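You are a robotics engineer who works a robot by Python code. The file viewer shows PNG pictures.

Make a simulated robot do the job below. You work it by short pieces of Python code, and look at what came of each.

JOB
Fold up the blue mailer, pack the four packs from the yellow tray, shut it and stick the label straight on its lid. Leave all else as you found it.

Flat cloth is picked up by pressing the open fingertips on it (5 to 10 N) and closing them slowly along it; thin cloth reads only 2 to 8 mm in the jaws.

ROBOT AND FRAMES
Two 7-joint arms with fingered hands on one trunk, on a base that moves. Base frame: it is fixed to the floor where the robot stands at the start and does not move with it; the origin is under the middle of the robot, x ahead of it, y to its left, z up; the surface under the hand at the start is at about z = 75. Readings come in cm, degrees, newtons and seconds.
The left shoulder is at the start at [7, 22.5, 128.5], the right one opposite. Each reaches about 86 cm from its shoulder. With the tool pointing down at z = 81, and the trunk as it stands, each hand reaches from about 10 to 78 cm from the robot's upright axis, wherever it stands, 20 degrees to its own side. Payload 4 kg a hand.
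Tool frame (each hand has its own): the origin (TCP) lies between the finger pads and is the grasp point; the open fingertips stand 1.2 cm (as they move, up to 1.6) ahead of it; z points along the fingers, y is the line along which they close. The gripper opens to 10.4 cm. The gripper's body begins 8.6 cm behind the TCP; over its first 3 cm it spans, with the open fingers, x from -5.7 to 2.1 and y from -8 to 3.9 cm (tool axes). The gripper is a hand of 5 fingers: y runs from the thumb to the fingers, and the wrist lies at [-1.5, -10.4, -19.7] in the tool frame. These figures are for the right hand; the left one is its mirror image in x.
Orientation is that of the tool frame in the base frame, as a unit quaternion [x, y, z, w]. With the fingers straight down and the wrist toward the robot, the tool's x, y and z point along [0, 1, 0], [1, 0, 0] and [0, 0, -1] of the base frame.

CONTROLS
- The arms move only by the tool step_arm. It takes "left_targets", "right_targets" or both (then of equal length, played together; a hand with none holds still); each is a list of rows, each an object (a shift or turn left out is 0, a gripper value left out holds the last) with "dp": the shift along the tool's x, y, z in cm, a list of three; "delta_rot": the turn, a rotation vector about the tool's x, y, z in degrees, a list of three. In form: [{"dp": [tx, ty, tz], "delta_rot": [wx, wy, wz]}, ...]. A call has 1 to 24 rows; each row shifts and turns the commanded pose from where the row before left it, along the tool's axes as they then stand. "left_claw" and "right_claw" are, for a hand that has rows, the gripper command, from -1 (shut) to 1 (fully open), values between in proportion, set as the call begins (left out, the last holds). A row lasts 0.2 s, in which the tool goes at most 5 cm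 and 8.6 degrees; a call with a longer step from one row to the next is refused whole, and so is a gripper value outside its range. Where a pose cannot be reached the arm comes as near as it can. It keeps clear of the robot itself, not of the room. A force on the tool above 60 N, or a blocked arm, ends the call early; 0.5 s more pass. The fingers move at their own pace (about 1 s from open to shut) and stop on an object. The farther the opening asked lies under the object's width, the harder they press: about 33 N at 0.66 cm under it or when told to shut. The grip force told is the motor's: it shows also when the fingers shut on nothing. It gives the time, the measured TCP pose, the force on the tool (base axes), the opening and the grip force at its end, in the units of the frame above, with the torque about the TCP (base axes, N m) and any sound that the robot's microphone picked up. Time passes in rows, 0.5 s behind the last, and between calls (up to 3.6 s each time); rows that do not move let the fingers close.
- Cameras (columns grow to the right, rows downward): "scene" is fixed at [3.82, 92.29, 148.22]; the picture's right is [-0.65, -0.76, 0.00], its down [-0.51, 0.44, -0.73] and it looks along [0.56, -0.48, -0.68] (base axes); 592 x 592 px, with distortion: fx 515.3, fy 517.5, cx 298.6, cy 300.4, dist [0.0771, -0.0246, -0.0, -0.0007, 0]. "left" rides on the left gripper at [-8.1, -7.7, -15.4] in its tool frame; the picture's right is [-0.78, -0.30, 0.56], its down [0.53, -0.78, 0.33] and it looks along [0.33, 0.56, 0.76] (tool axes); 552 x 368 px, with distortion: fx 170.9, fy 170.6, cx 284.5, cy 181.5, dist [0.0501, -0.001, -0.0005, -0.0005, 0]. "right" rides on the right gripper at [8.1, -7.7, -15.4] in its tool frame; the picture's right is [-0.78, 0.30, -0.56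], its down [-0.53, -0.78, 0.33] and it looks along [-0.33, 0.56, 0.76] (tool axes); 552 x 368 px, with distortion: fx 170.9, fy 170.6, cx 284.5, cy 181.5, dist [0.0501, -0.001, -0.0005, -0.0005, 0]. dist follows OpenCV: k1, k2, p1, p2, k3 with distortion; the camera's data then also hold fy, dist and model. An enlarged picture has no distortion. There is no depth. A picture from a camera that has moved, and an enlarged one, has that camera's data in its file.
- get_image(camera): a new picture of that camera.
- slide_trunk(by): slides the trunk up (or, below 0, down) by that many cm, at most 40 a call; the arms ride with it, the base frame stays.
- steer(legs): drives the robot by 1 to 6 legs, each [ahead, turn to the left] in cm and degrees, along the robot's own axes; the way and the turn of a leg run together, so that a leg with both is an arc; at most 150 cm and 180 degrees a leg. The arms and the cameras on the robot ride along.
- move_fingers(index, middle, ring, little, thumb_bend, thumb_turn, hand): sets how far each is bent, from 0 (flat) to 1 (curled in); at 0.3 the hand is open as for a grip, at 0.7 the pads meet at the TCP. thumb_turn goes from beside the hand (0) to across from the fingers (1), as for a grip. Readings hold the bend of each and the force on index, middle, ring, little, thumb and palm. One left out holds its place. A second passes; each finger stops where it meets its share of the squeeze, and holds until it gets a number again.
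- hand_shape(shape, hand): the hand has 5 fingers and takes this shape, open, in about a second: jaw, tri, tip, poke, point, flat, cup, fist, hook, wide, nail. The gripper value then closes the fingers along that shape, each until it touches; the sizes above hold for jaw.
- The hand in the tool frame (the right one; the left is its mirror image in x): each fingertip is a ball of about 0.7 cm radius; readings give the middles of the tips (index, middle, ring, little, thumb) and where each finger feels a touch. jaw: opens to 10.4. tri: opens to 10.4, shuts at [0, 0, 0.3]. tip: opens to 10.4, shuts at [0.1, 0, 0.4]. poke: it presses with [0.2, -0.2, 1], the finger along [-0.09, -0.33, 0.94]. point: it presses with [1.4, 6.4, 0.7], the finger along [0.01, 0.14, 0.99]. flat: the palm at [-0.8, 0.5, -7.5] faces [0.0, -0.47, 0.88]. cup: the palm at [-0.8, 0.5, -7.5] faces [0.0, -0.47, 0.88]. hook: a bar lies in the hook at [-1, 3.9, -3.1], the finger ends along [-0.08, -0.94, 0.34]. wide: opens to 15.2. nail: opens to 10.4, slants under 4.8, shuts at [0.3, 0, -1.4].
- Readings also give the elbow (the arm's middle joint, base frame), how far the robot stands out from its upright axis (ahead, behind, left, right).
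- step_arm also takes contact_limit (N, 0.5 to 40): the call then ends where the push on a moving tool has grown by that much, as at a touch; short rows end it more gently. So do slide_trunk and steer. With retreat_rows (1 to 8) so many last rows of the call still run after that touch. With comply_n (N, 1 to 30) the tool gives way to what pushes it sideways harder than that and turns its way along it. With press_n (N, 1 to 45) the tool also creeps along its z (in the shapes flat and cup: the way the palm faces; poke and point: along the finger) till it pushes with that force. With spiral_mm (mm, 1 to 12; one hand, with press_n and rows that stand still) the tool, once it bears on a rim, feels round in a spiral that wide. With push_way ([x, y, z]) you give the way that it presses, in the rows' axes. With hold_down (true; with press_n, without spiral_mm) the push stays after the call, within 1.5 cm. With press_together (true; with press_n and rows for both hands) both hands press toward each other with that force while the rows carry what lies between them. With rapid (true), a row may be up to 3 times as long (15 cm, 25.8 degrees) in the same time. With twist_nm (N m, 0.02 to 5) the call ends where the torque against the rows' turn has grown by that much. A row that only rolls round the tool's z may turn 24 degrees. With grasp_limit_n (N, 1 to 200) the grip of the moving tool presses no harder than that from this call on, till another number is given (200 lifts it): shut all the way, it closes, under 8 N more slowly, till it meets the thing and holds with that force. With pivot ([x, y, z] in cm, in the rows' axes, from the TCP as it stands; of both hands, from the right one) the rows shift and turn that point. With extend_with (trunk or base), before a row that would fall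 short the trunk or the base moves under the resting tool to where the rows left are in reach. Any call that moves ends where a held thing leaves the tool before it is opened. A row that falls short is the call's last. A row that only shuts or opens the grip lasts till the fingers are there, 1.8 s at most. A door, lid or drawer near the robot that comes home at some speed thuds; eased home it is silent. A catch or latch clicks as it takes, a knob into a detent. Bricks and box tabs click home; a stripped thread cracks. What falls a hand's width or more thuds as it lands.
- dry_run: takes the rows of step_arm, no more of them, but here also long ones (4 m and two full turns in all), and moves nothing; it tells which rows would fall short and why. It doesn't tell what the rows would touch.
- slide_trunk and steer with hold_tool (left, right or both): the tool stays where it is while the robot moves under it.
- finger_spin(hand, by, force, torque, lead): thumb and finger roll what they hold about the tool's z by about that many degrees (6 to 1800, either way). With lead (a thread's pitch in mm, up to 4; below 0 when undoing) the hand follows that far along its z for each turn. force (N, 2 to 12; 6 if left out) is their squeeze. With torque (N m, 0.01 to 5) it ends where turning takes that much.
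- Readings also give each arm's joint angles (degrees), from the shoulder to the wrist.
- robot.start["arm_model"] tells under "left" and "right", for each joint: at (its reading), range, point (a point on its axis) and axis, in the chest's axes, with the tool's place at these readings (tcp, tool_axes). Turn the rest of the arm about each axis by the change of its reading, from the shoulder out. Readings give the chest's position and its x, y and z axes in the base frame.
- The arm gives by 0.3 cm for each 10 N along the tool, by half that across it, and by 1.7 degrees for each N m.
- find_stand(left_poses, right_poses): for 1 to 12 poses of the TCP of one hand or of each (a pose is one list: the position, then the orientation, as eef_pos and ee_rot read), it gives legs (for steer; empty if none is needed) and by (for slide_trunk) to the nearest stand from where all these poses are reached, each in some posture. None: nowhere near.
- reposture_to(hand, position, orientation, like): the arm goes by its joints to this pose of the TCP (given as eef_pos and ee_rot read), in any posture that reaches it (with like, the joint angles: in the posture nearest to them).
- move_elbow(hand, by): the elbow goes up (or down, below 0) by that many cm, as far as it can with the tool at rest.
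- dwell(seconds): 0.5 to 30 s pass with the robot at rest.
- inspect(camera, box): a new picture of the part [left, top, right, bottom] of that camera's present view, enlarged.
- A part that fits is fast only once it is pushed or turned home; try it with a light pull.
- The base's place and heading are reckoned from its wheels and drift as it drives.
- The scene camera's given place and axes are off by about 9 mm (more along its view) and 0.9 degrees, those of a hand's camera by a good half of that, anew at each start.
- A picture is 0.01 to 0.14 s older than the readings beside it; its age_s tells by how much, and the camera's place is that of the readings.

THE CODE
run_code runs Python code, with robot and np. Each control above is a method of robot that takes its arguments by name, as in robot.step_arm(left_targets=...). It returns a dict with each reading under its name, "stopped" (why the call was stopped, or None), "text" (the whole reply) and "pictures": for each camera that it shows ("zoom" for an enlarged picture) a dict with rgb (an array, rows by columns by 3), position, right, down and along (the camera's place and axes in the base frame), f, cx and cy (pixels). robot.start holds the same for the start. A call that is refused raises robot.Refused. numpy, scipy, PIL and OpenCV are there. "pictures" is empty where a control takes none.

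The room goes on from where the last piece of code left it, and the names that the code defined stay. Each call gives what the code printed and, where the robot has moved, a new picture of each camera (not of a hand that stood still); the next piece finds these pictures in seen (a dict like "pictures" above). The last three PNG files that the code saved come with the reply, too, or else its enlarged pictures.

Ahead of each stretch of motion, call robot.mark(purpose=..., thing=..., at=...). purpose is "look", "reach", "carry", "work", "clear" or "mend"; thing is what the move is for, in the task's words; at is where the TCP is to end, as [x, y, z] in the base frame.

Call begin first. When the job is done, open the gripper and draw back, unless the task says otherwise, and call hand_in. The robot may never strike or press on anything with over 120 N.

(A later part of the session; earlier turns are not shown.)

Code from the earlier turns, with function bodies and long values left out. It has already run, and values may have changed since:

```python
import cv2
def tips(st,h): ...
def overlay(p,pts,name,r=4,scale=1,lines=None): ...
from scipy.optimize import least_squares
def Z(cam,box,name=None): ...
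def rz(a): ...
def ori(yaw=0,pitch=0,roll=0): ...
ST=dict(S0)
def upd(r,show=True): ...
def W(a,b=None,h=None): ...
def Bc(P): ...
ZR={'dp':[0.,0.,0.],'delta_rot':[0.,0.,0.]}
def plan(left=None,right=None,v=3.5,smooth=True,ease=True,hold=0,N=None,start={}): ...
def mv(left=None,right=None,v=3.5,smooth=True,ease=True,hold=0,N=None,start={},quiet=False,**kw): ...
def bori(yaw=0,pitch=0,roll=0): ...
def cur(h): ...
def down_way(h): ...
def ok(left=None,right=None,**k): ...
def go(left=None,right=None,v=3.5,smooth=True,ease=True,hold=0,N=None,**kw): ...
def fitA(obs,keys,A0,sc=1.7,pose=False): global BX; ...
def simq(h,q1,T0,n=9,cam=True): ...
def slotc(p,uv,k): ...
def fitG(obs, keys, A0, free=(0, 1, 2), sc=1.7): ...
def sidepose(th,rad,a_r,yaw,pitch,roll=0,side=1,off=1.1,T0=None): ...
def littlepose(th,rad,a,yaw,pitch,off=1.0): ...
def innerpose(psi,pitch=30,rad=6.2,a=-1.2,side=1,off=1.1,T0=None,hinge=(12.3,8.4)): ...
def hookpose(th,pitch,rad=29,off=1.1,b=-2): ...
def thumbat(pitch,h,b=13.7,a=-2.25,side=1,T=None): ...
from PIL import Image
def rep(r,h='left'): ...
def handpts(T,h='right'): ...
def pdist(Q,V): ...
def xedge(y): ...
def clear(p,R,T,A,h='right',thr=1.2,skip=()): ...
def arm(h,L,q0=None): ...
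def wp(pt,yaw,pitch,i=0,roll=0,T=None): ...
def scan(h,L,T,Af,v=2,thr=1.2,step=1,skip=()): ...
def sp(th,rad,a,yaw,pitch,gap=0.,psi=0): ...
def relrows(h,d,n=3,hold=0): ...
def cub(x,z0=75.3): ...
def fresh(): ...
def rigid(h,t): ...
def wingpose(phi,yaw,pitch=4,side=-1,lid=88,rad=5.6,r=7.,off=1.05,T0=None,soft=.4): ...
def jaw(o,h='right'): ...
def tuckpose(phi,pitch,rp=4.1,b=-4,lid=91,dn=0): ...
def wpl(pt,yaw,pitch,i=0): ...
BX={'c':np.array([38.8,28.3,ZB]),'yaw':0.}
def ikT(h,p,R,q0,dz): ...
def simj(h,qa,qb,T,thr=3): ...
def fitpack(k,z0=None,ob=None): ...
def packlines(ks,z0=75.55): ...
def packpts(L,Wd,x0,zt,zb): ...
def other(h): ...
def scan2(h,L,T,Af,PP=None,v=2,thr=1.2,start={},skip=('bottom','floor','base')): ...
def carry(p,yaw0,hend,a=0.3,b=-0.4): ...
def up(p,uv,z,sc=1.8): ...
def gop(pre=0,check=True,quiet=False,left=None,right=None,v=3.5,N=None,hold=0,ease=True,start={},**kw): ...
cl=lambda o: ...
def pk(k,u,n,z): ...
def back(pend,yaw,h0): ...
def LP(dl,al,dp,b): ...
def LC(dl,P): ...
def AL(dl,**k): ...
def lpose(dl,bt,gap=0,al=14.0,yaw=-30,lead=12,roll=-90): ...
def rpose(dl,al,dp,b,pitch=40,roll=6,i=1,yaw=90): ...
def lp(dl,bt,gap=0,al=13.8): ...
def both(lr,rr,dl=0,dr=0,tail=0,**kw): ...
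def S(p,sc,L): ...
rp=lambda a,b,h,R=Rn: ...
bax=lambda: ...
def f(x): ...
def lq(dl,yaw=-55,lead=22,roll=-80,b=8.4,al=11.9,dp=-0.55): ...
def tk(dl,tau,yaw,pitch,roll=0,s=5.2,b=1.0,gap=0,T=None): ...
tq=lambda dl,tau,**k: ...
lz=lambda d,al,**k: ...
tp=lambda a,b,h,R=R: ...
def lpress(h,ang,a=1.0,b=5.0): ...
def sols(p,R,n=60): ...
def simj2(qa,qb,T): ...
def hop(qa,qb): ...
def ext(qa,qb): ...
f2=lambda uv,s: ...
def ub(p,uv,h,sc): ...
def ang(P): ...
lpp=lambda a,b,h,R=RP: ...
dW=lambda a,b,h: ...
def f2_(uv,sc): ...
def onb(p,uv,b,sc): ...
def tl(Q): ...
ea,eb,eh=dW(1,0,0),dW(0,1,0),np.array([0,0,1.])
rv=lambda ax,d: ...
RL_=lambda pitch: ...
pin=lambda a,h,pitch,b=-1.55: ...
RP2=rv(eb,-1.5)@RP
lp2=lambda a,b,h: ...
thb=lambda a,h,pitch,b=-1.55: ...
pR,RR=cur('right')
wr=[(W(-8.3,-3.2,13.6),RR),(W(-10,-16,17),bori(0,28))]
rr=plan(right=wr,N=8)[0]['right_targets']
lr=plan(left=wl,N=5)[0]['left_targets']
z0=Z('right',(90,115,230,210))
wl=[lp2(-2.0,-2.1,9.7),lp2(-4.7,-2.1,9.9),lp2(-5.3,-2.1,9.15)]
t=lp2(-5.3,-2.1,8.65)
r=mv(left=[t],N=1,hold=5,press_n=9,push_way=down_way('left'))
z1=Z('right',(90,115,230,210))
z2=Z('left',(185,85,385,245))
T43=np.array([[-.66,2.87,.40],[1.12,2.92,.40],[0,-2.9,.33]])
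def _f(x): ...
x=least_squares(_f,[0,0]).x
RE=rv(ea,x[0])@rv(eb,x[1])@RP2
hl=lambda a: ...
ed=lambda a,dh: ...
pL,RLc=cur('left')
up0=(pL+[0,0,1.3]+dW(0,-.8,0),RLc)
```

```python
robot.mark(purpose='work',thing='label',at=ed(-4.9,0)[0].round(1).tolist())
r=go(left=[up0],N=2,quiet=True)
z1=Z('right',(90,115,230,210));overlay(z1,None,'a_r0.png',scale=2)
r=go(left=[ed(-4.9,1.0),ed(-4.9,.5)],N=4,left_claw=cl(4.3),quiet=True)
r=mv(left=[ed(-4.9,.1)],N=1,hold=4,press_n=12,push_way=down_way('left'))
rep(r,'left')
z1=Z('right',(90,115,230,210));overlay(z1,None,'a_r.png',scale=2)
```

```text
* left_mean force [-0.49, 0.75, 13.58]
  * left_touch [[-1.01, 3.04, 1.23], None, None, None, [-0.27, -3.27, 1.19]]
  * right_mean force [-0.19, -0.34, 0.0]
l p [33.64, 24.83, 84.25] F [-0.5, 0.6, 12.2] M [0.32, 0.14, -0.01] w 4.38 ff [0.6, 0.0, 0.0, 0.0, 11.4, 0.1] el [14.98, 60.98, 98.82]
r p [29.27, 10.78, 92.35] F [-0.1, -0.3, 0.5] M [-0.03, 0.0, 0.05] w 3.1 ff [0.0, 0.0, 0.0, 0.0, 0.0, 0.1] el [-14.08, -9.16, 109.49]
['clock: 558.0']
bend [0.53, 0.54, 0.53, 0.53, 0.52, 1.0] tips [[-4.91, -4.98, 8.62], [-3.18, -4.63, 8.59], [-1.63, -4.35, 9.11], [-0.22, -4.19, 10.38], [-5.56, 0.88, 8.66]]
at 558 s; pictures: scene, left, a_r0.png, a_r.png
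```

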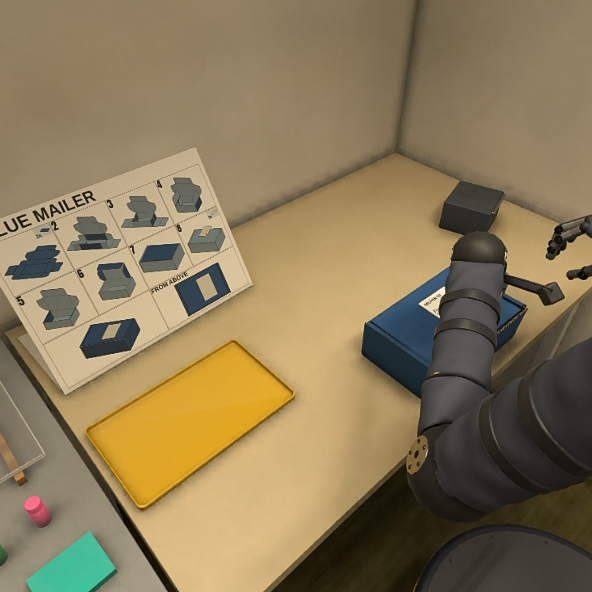

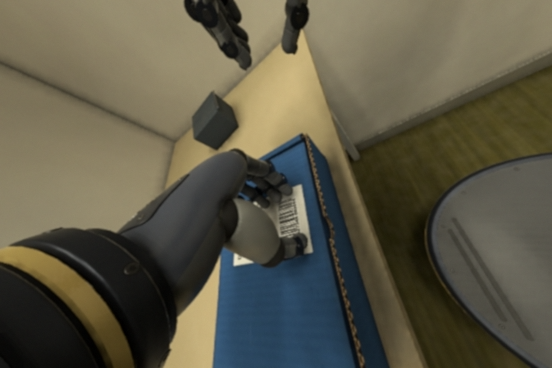

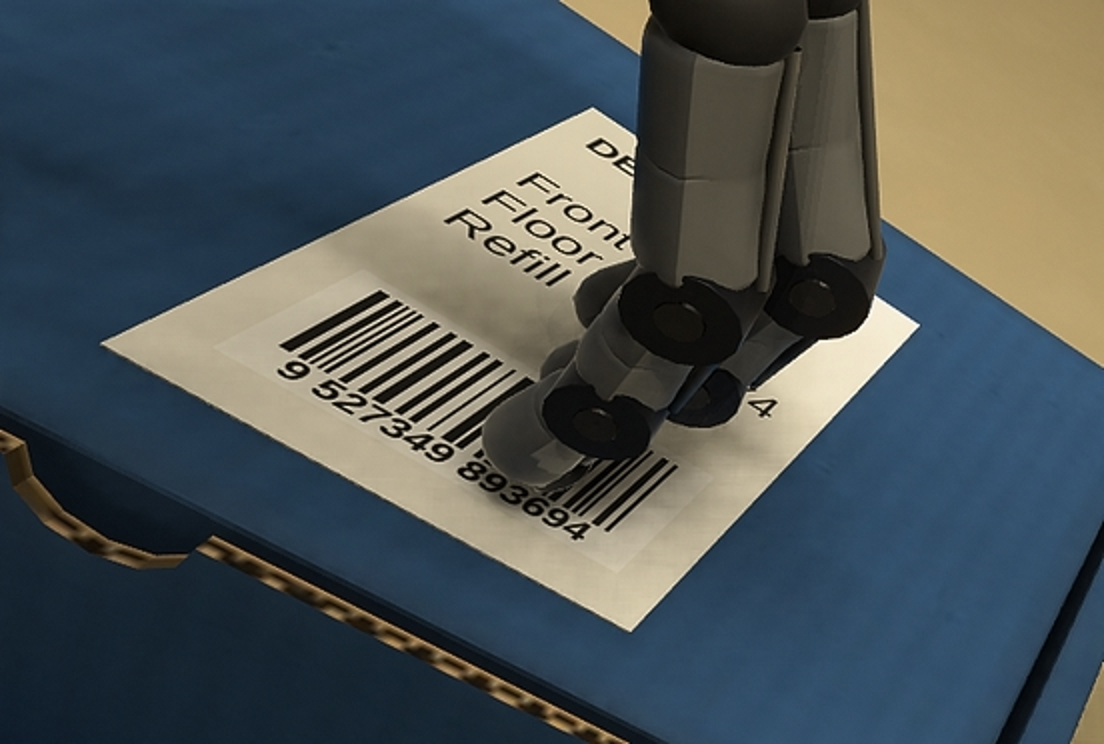

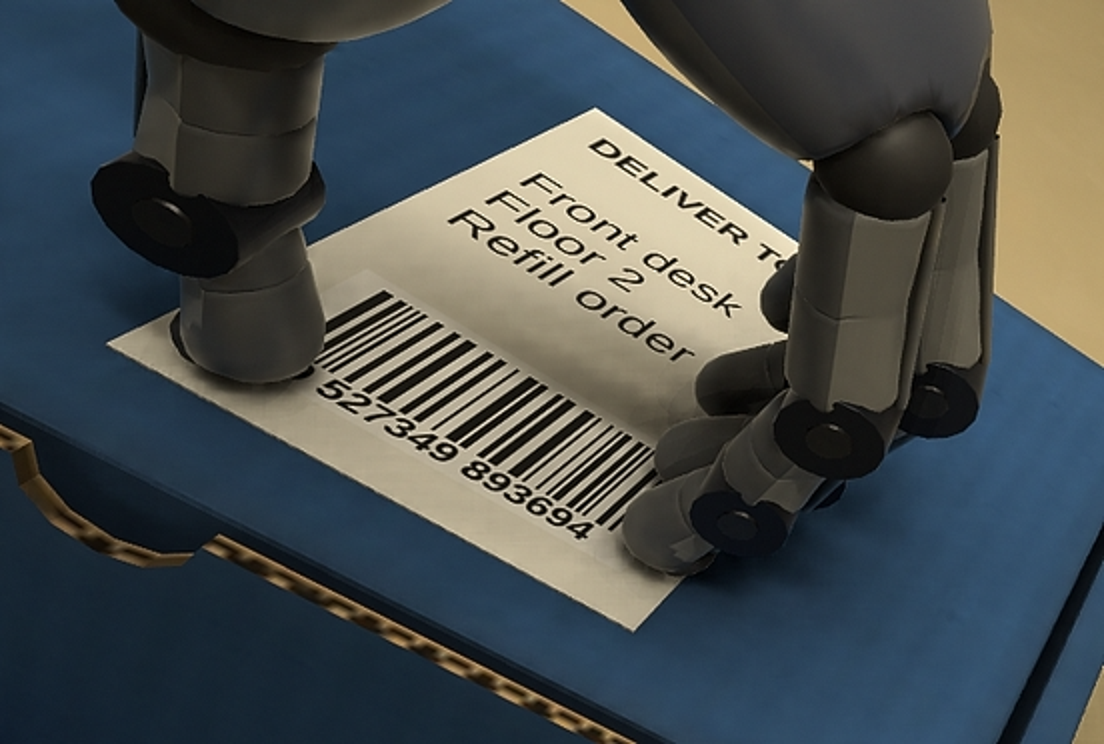

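```python
RE=rv(ea,1.8)@rv(eb,1.2)@RE
pL,_=cur('left')
r=mv(left=[(pL,RE)],N=1,hold=3,press_n=12,push_way=down_way('left'),quiet=True);print(ST['left_finger forces'])
for a0,a1 in((-4.9,-0.9),(-0.9,2.8)):
    robot.mark(purpose='work',thing='label',at=ed(a1,0)[0].round(1).tolist())
    r=go(left=[ed(a0+.4,1.1),ed(a1-.6,1.2),ed(a1,.55)],N=4,quiet=True)
    r=mv(left=[ed(a1,.1)],N=1,hold=4,press_n=12,push_way=down_way('left'),quiet=True)
    print(ST['left_finger forces'],r['stopped'],np.round([Bc(t) for t in tips(ST,'left')],2).tolist())
z1=Z('right',(90,115,230,210));overlay(z1,None,'a_r.png',scale=2)
```

```text
[1.9, 6.2, 0.0, 0.0, 3.5, 0.0]
[7.5, 4.5, 0.1, 0.0, 0.0, 0.0] None [[-0.9, -5.13, 8.71], [0.76, -4.76, 8.71], [2.4, -4.6, 9.24], [3.83, -4.46, 10.49], [-1.55, 0.54, 8.98]]
[10.8, 2.2, 0.0, 0.1, 0.0, 0.1] None [[3.01, -4.97, 8.67], [4.64, -4.67, 8.63], [6.28, -4.5, 9.16], [7.69, -4.34, 10.42], [2.35, 0.74, 8.75]]
at 565 s; pictures: scene, left, a_r.png
```

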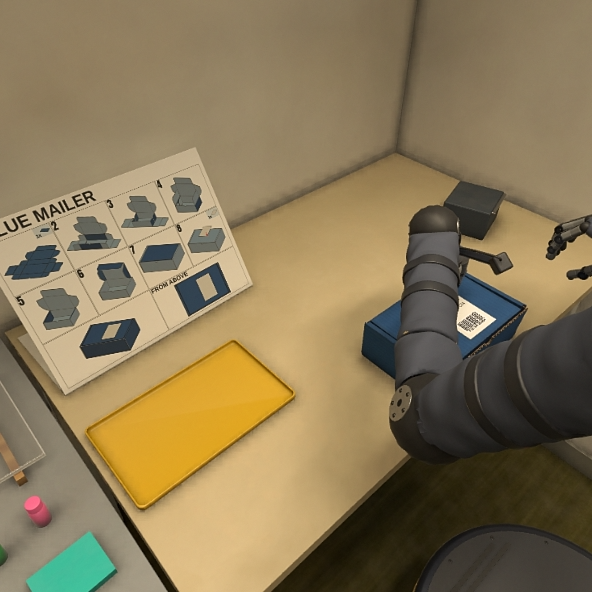

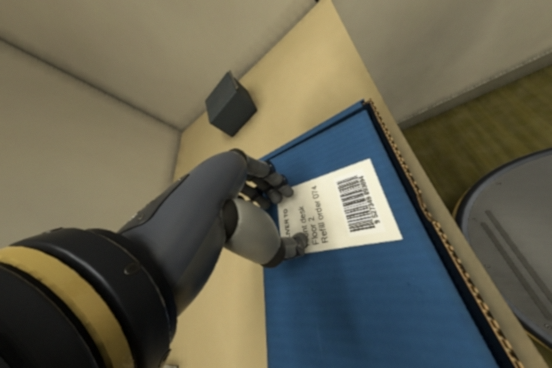

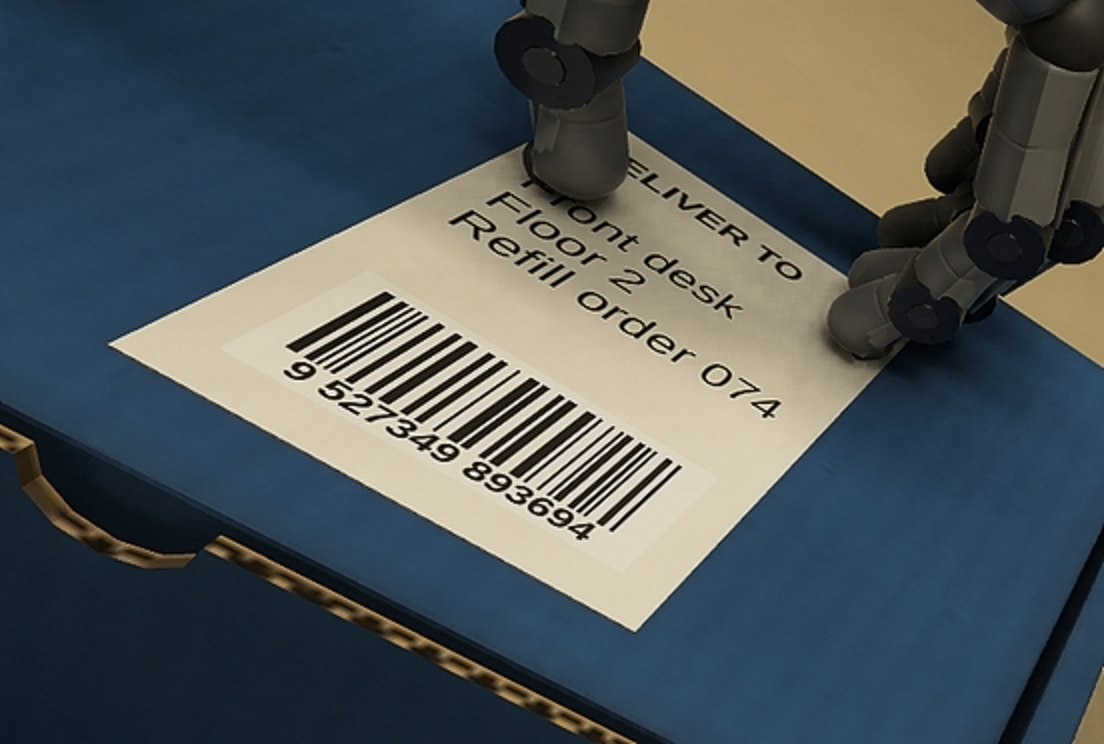

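```python
RE2=rv(ea,-2.6)@RE
pL,_=cur('left')
r=mv(left=[(pL,RE2)],N=1,hold=3,press_n=12,push_way=down_way('left'),quiet=True);print(ST['left_finger forces'])
pL,RLc=cur('left');pR,RR=cur('right')
u=(pL+[0,0,3.0],RLc)
wl=[(pL+[-1,6,9],RLc),(np.array([36,52,98.]),ori(-55,15))]
wr=[(pR+[-1,-4,3],RR)]
print(ok(left=[u]+wl,right=wr,v=4))
```

```text
[0.1, 0.1, 0.1, 0.0, 13.6, 0.0]
right hand would fall short: row 7, 9 (row 7: joint 4 at its end (1 is at the shoulder); short by 0.5 cm and 0.0 degrees; the last pose is in reach with the trunk moved by 5.0 cm; with extend_with the robot looks for a place from which the rows are in reach)
left 
False
at 566 s; pictures: scene, left
```

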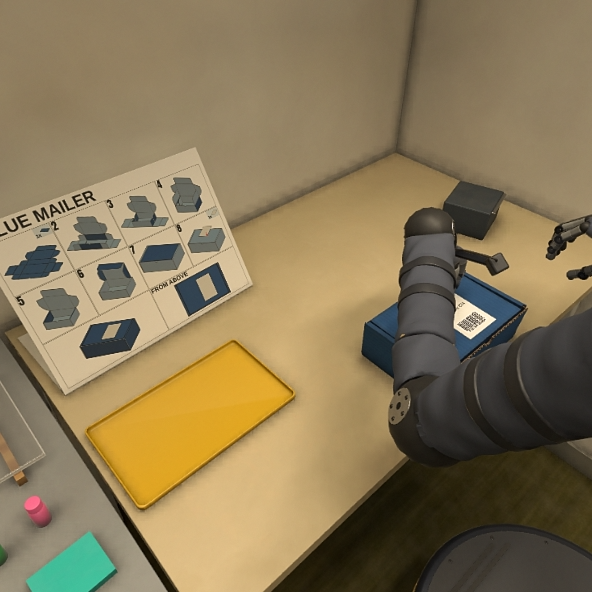

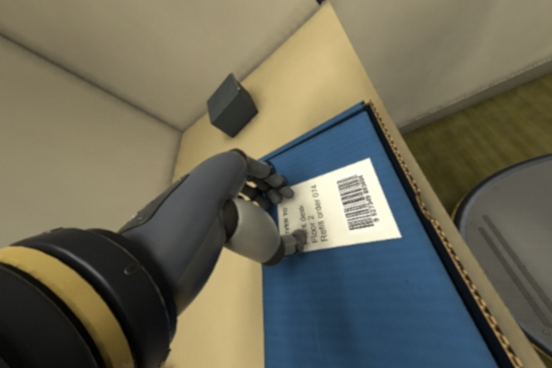

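```python
print(ok(left=[u]+wl,v=4))
robot.mark(purpose='clear',thing='blue mailer',at=[36,52,98])
r=go(left=[u],N=2,quiet=True)
lr=plan(left=wl,v=4)[0]['left_targets']
r=both(lr,[ZR],left_claw=cl(10.4),right_claw=cl(10.4))
print(ST['left_joint angles'])
z3=Z('scene',(350,245,540,425));overlay(z3,None,'a_s.png',scale=1.7)
z1=Z('right',(0,60,260,270));overlay(z1,None,'a_r.png',scale=2)
```

```text
True
l p [36.01, 51.97, 98.14] F [0.3, 0.3, -0.1] M [0.02, -0.03, 0.02] w 10.5 ff [0.0, 0.0, 0.0, 0.0, 0.0, 0.0] el [2.83, 81.32, 107.63]
r p [29.37, 10.67, 92.26] F [-0.5, 0.0, -0.9] M [0.0, 0.02, 0.0] w 10.38 ff [0.1, 0.0, 0.0, 0.1, 0.0, 0.0] el [-14.08, -9.16, 109.49]
[-2.3, 51.5, -10.1, 128.9, 71.2, -56.2, -23.7]
at 569 s; pictures: scene, right, left, a_s.png, a_r.png
```

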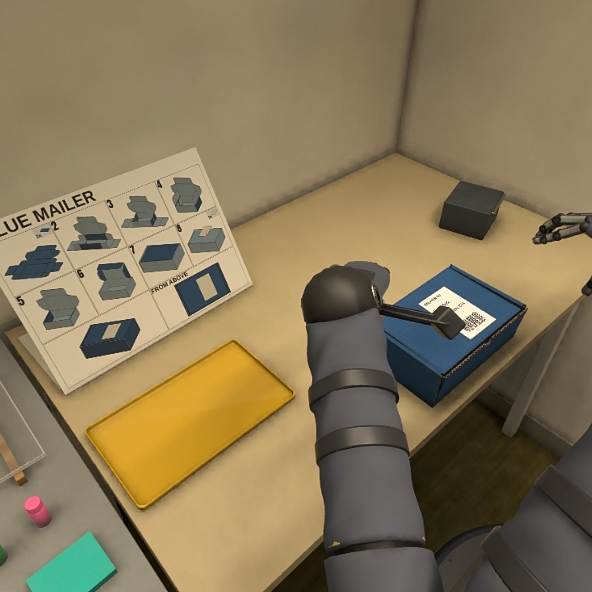

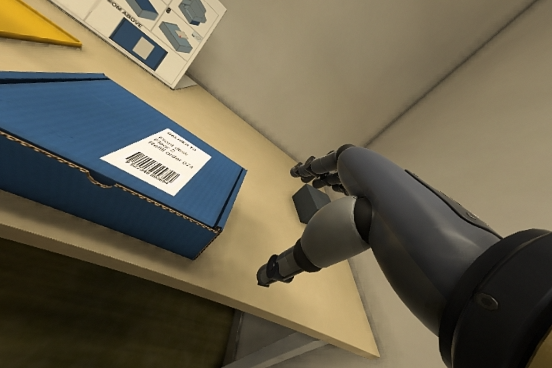

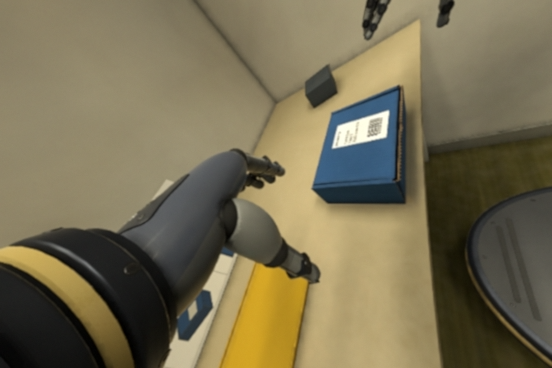

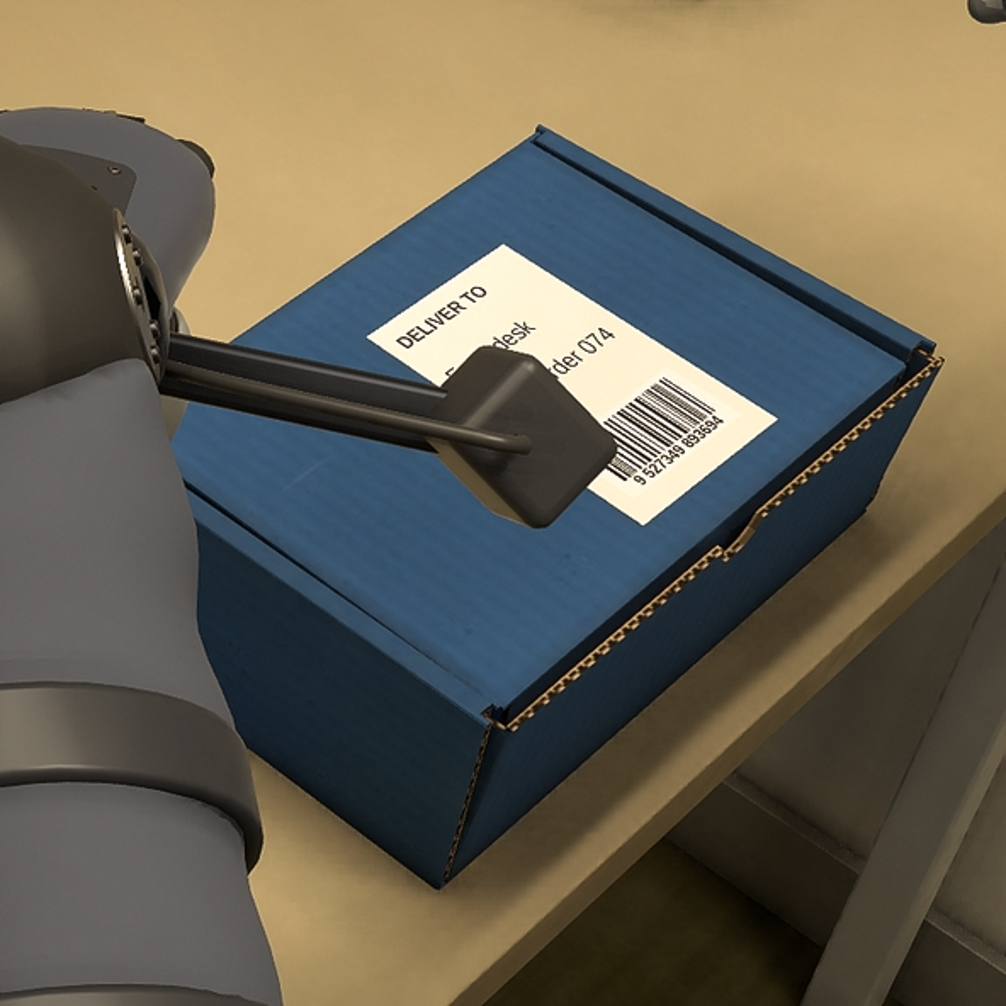

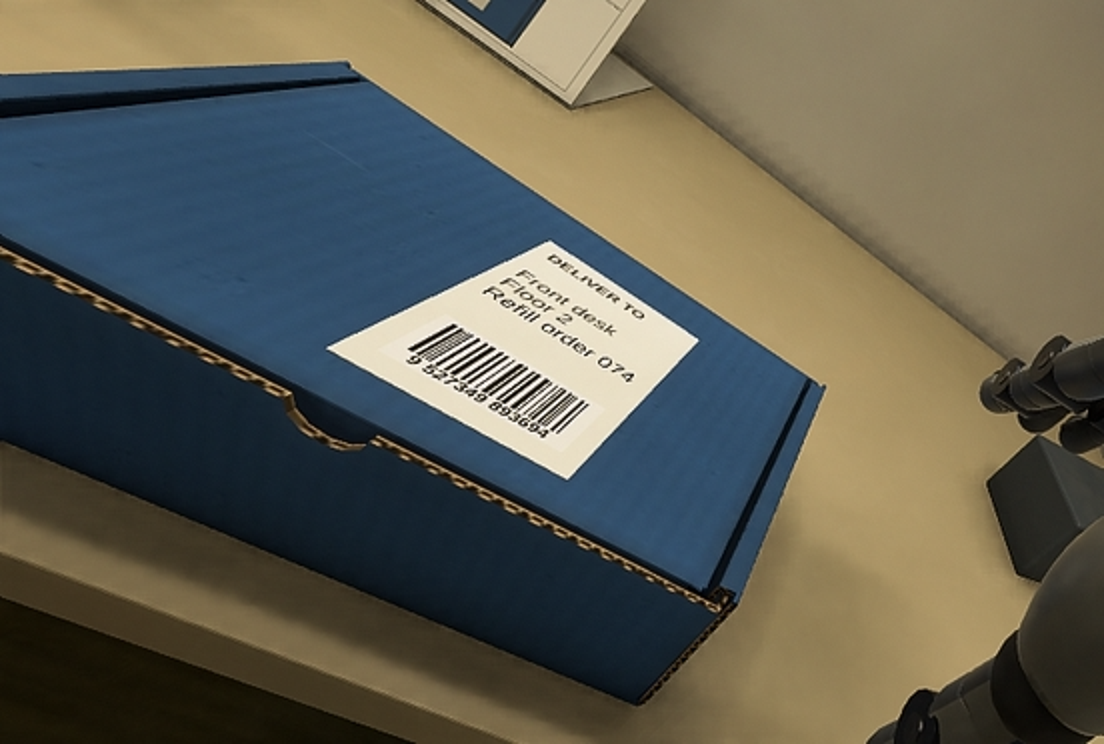

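```python
lid_h=lambda a:8.03+.025*a
def onlid(p,uv,sc):
    h=8.05
    for _ in range(3): Q=np.ravel(ub(p,uv,h,sc));h=lid_h(Q[0])
    return Q
ang=lambda P,Q:round(float(np.degrees(np.arctan2((Q-P)[1],(Q-P)[0]))),1)
L=[onlid(z3,uv,1.7) for uv in[(367,336),(503,244),(777,420),(642,525)]]
D=[onlid(z3,uv,1.7) for uv in[(236,338),(533,142),(908,366),(508,698)]]
print('scene label',np.round(L,2).tolist(),'\nlid',np.round(D,2).tolist())
print('label long',ang(L[3],L[0]),ang(L[2],L[1]),'short',ang(L[1],L[0]),ang(L[2],L[3]),'| lid side',ang(D[2],D[1]),'hinge',ang(D[1],D[0]),'front',ang(D[2],D[3]))
L=[onlid(z1,uv,2) for uv in[(549,241),(699,341),(568,479),(327,348)]]
D=[onlid(z1,uv,2) for uv in[(364,80),(806,380),(706,588),(0,236)]]
print('right label',np.round(L,2).tolist(),'\nlid',np.round(D,2).tolist())
print('label long',ang(L[3],L[0]),ang(L[2],L[1]),'short',ang(L[1],L[0]),ang(L[2],L[3]),'| lid side',ang(D[2],D[1]),'hinge',ang(D[1],D[0]),'front',ang(D[2],D[3]))
r=upd(robot.dwell(seconds=6),False);print(r['text'].split('\n')[0], r.get('sound'))
z4=Z('right',(0,60,260,270));print('change after waiting',np.abs(cv2.GaussianBlur(z4['rgb'],(5,5),0).astype(int)-cv2.GaussianBlur(z1['rgb'],(5,5),0)).max())
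z5=Z('left',(295,70,425,220));overlay(z5,None,'a_l.png',scale=2)
s0=robot.start['pictures']['scene']['rgb'];s1=robot.get_image(camera='scene')['pictures']['scene']['rgb']
Image.fromarray(np.hstack([s0,s1])).save('a_s.png')
overlay(z4,None,'a_r.png',scale=2)
```

```text
scene label [[5.33, 1.74, 8.16], [5.16, -5.8, 8.16], [-6.33, -5.38, 7.87], [-6.13, 2.14, 7.88]] 
lid [[8.25, 5.24, 8.24], [7.94, -11.43, 8.23], [-7.84, -11.09, 7.83], [-7.6, 11.31, 7.84]]
label long -2.0 -2.1 short 88.7 88.5 | lid side -1.2 hinge 88.9 front 89.4
right label [[5.21, 1.68, 8.16], [5.02, -5.97, 8.16], [-6.37, -5.71, 7.87], [-6.21, 1.84, 7.87]] 
lid [[7.91, 11.51, 8.23], [7.56, -11.55, 8.22], [-7.8, -11.52, 7.84], [-7.88, 7.85, 7.83]]
label long -0.8 -1.3 short 88.6 88.8 | lid side -0.1 hinge 89.1 front 90.2
clock: 575.4 None
change after waiting 48
at 575 s; pictures: scene, a_l.png, a_s.png, a_r.png
```

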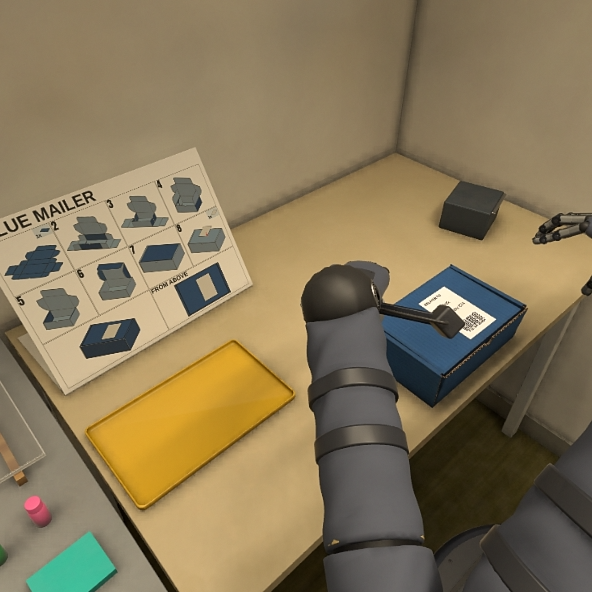

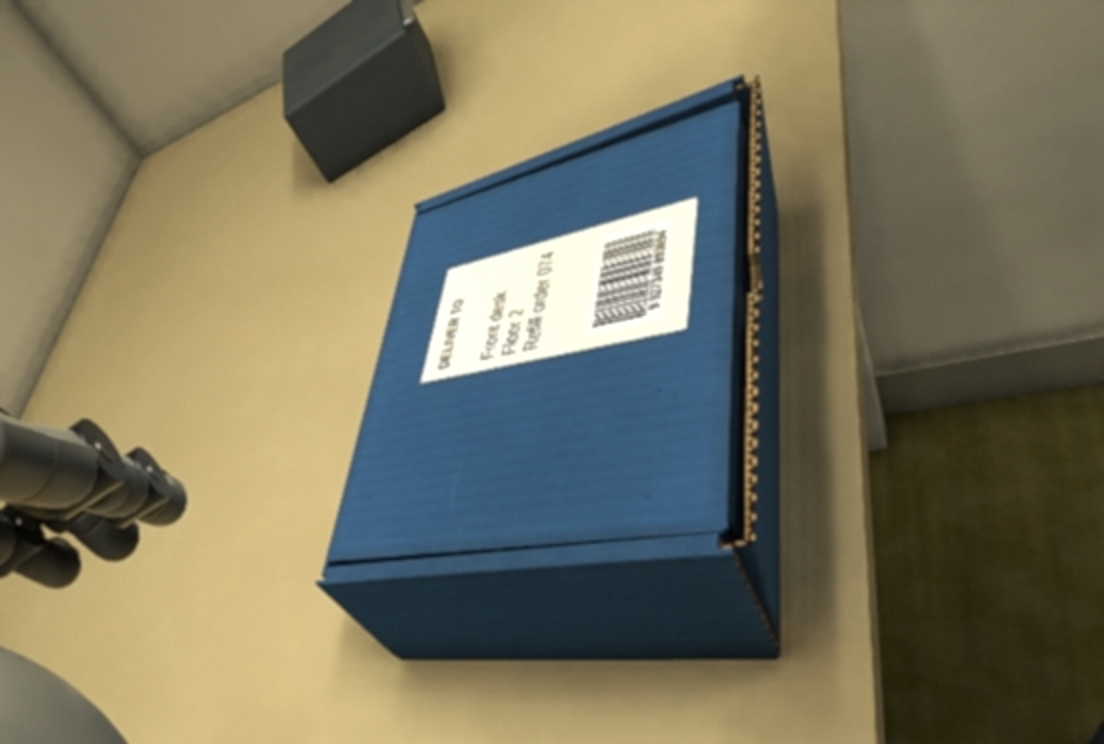

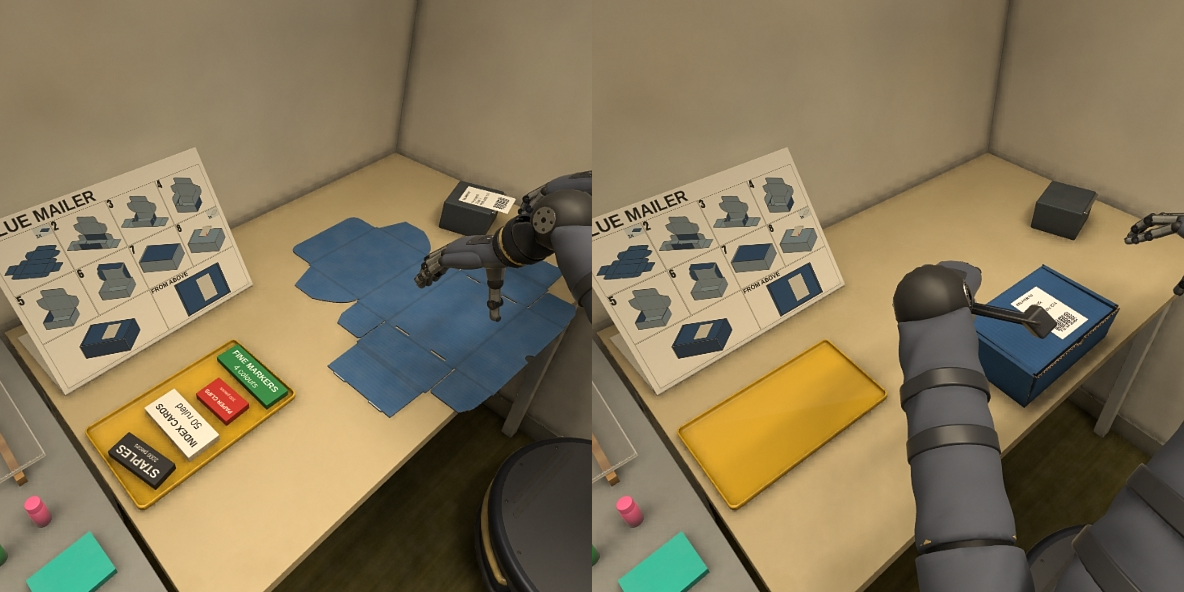

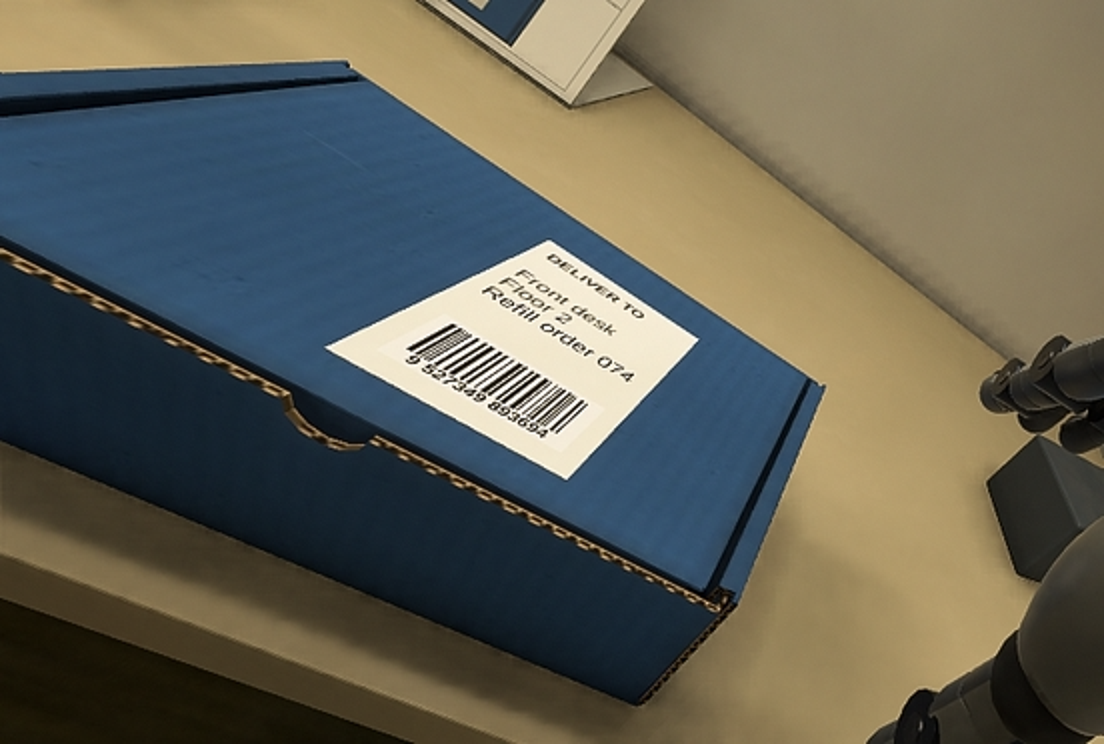

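Request:
hand_in()

```text
Handed in.
```

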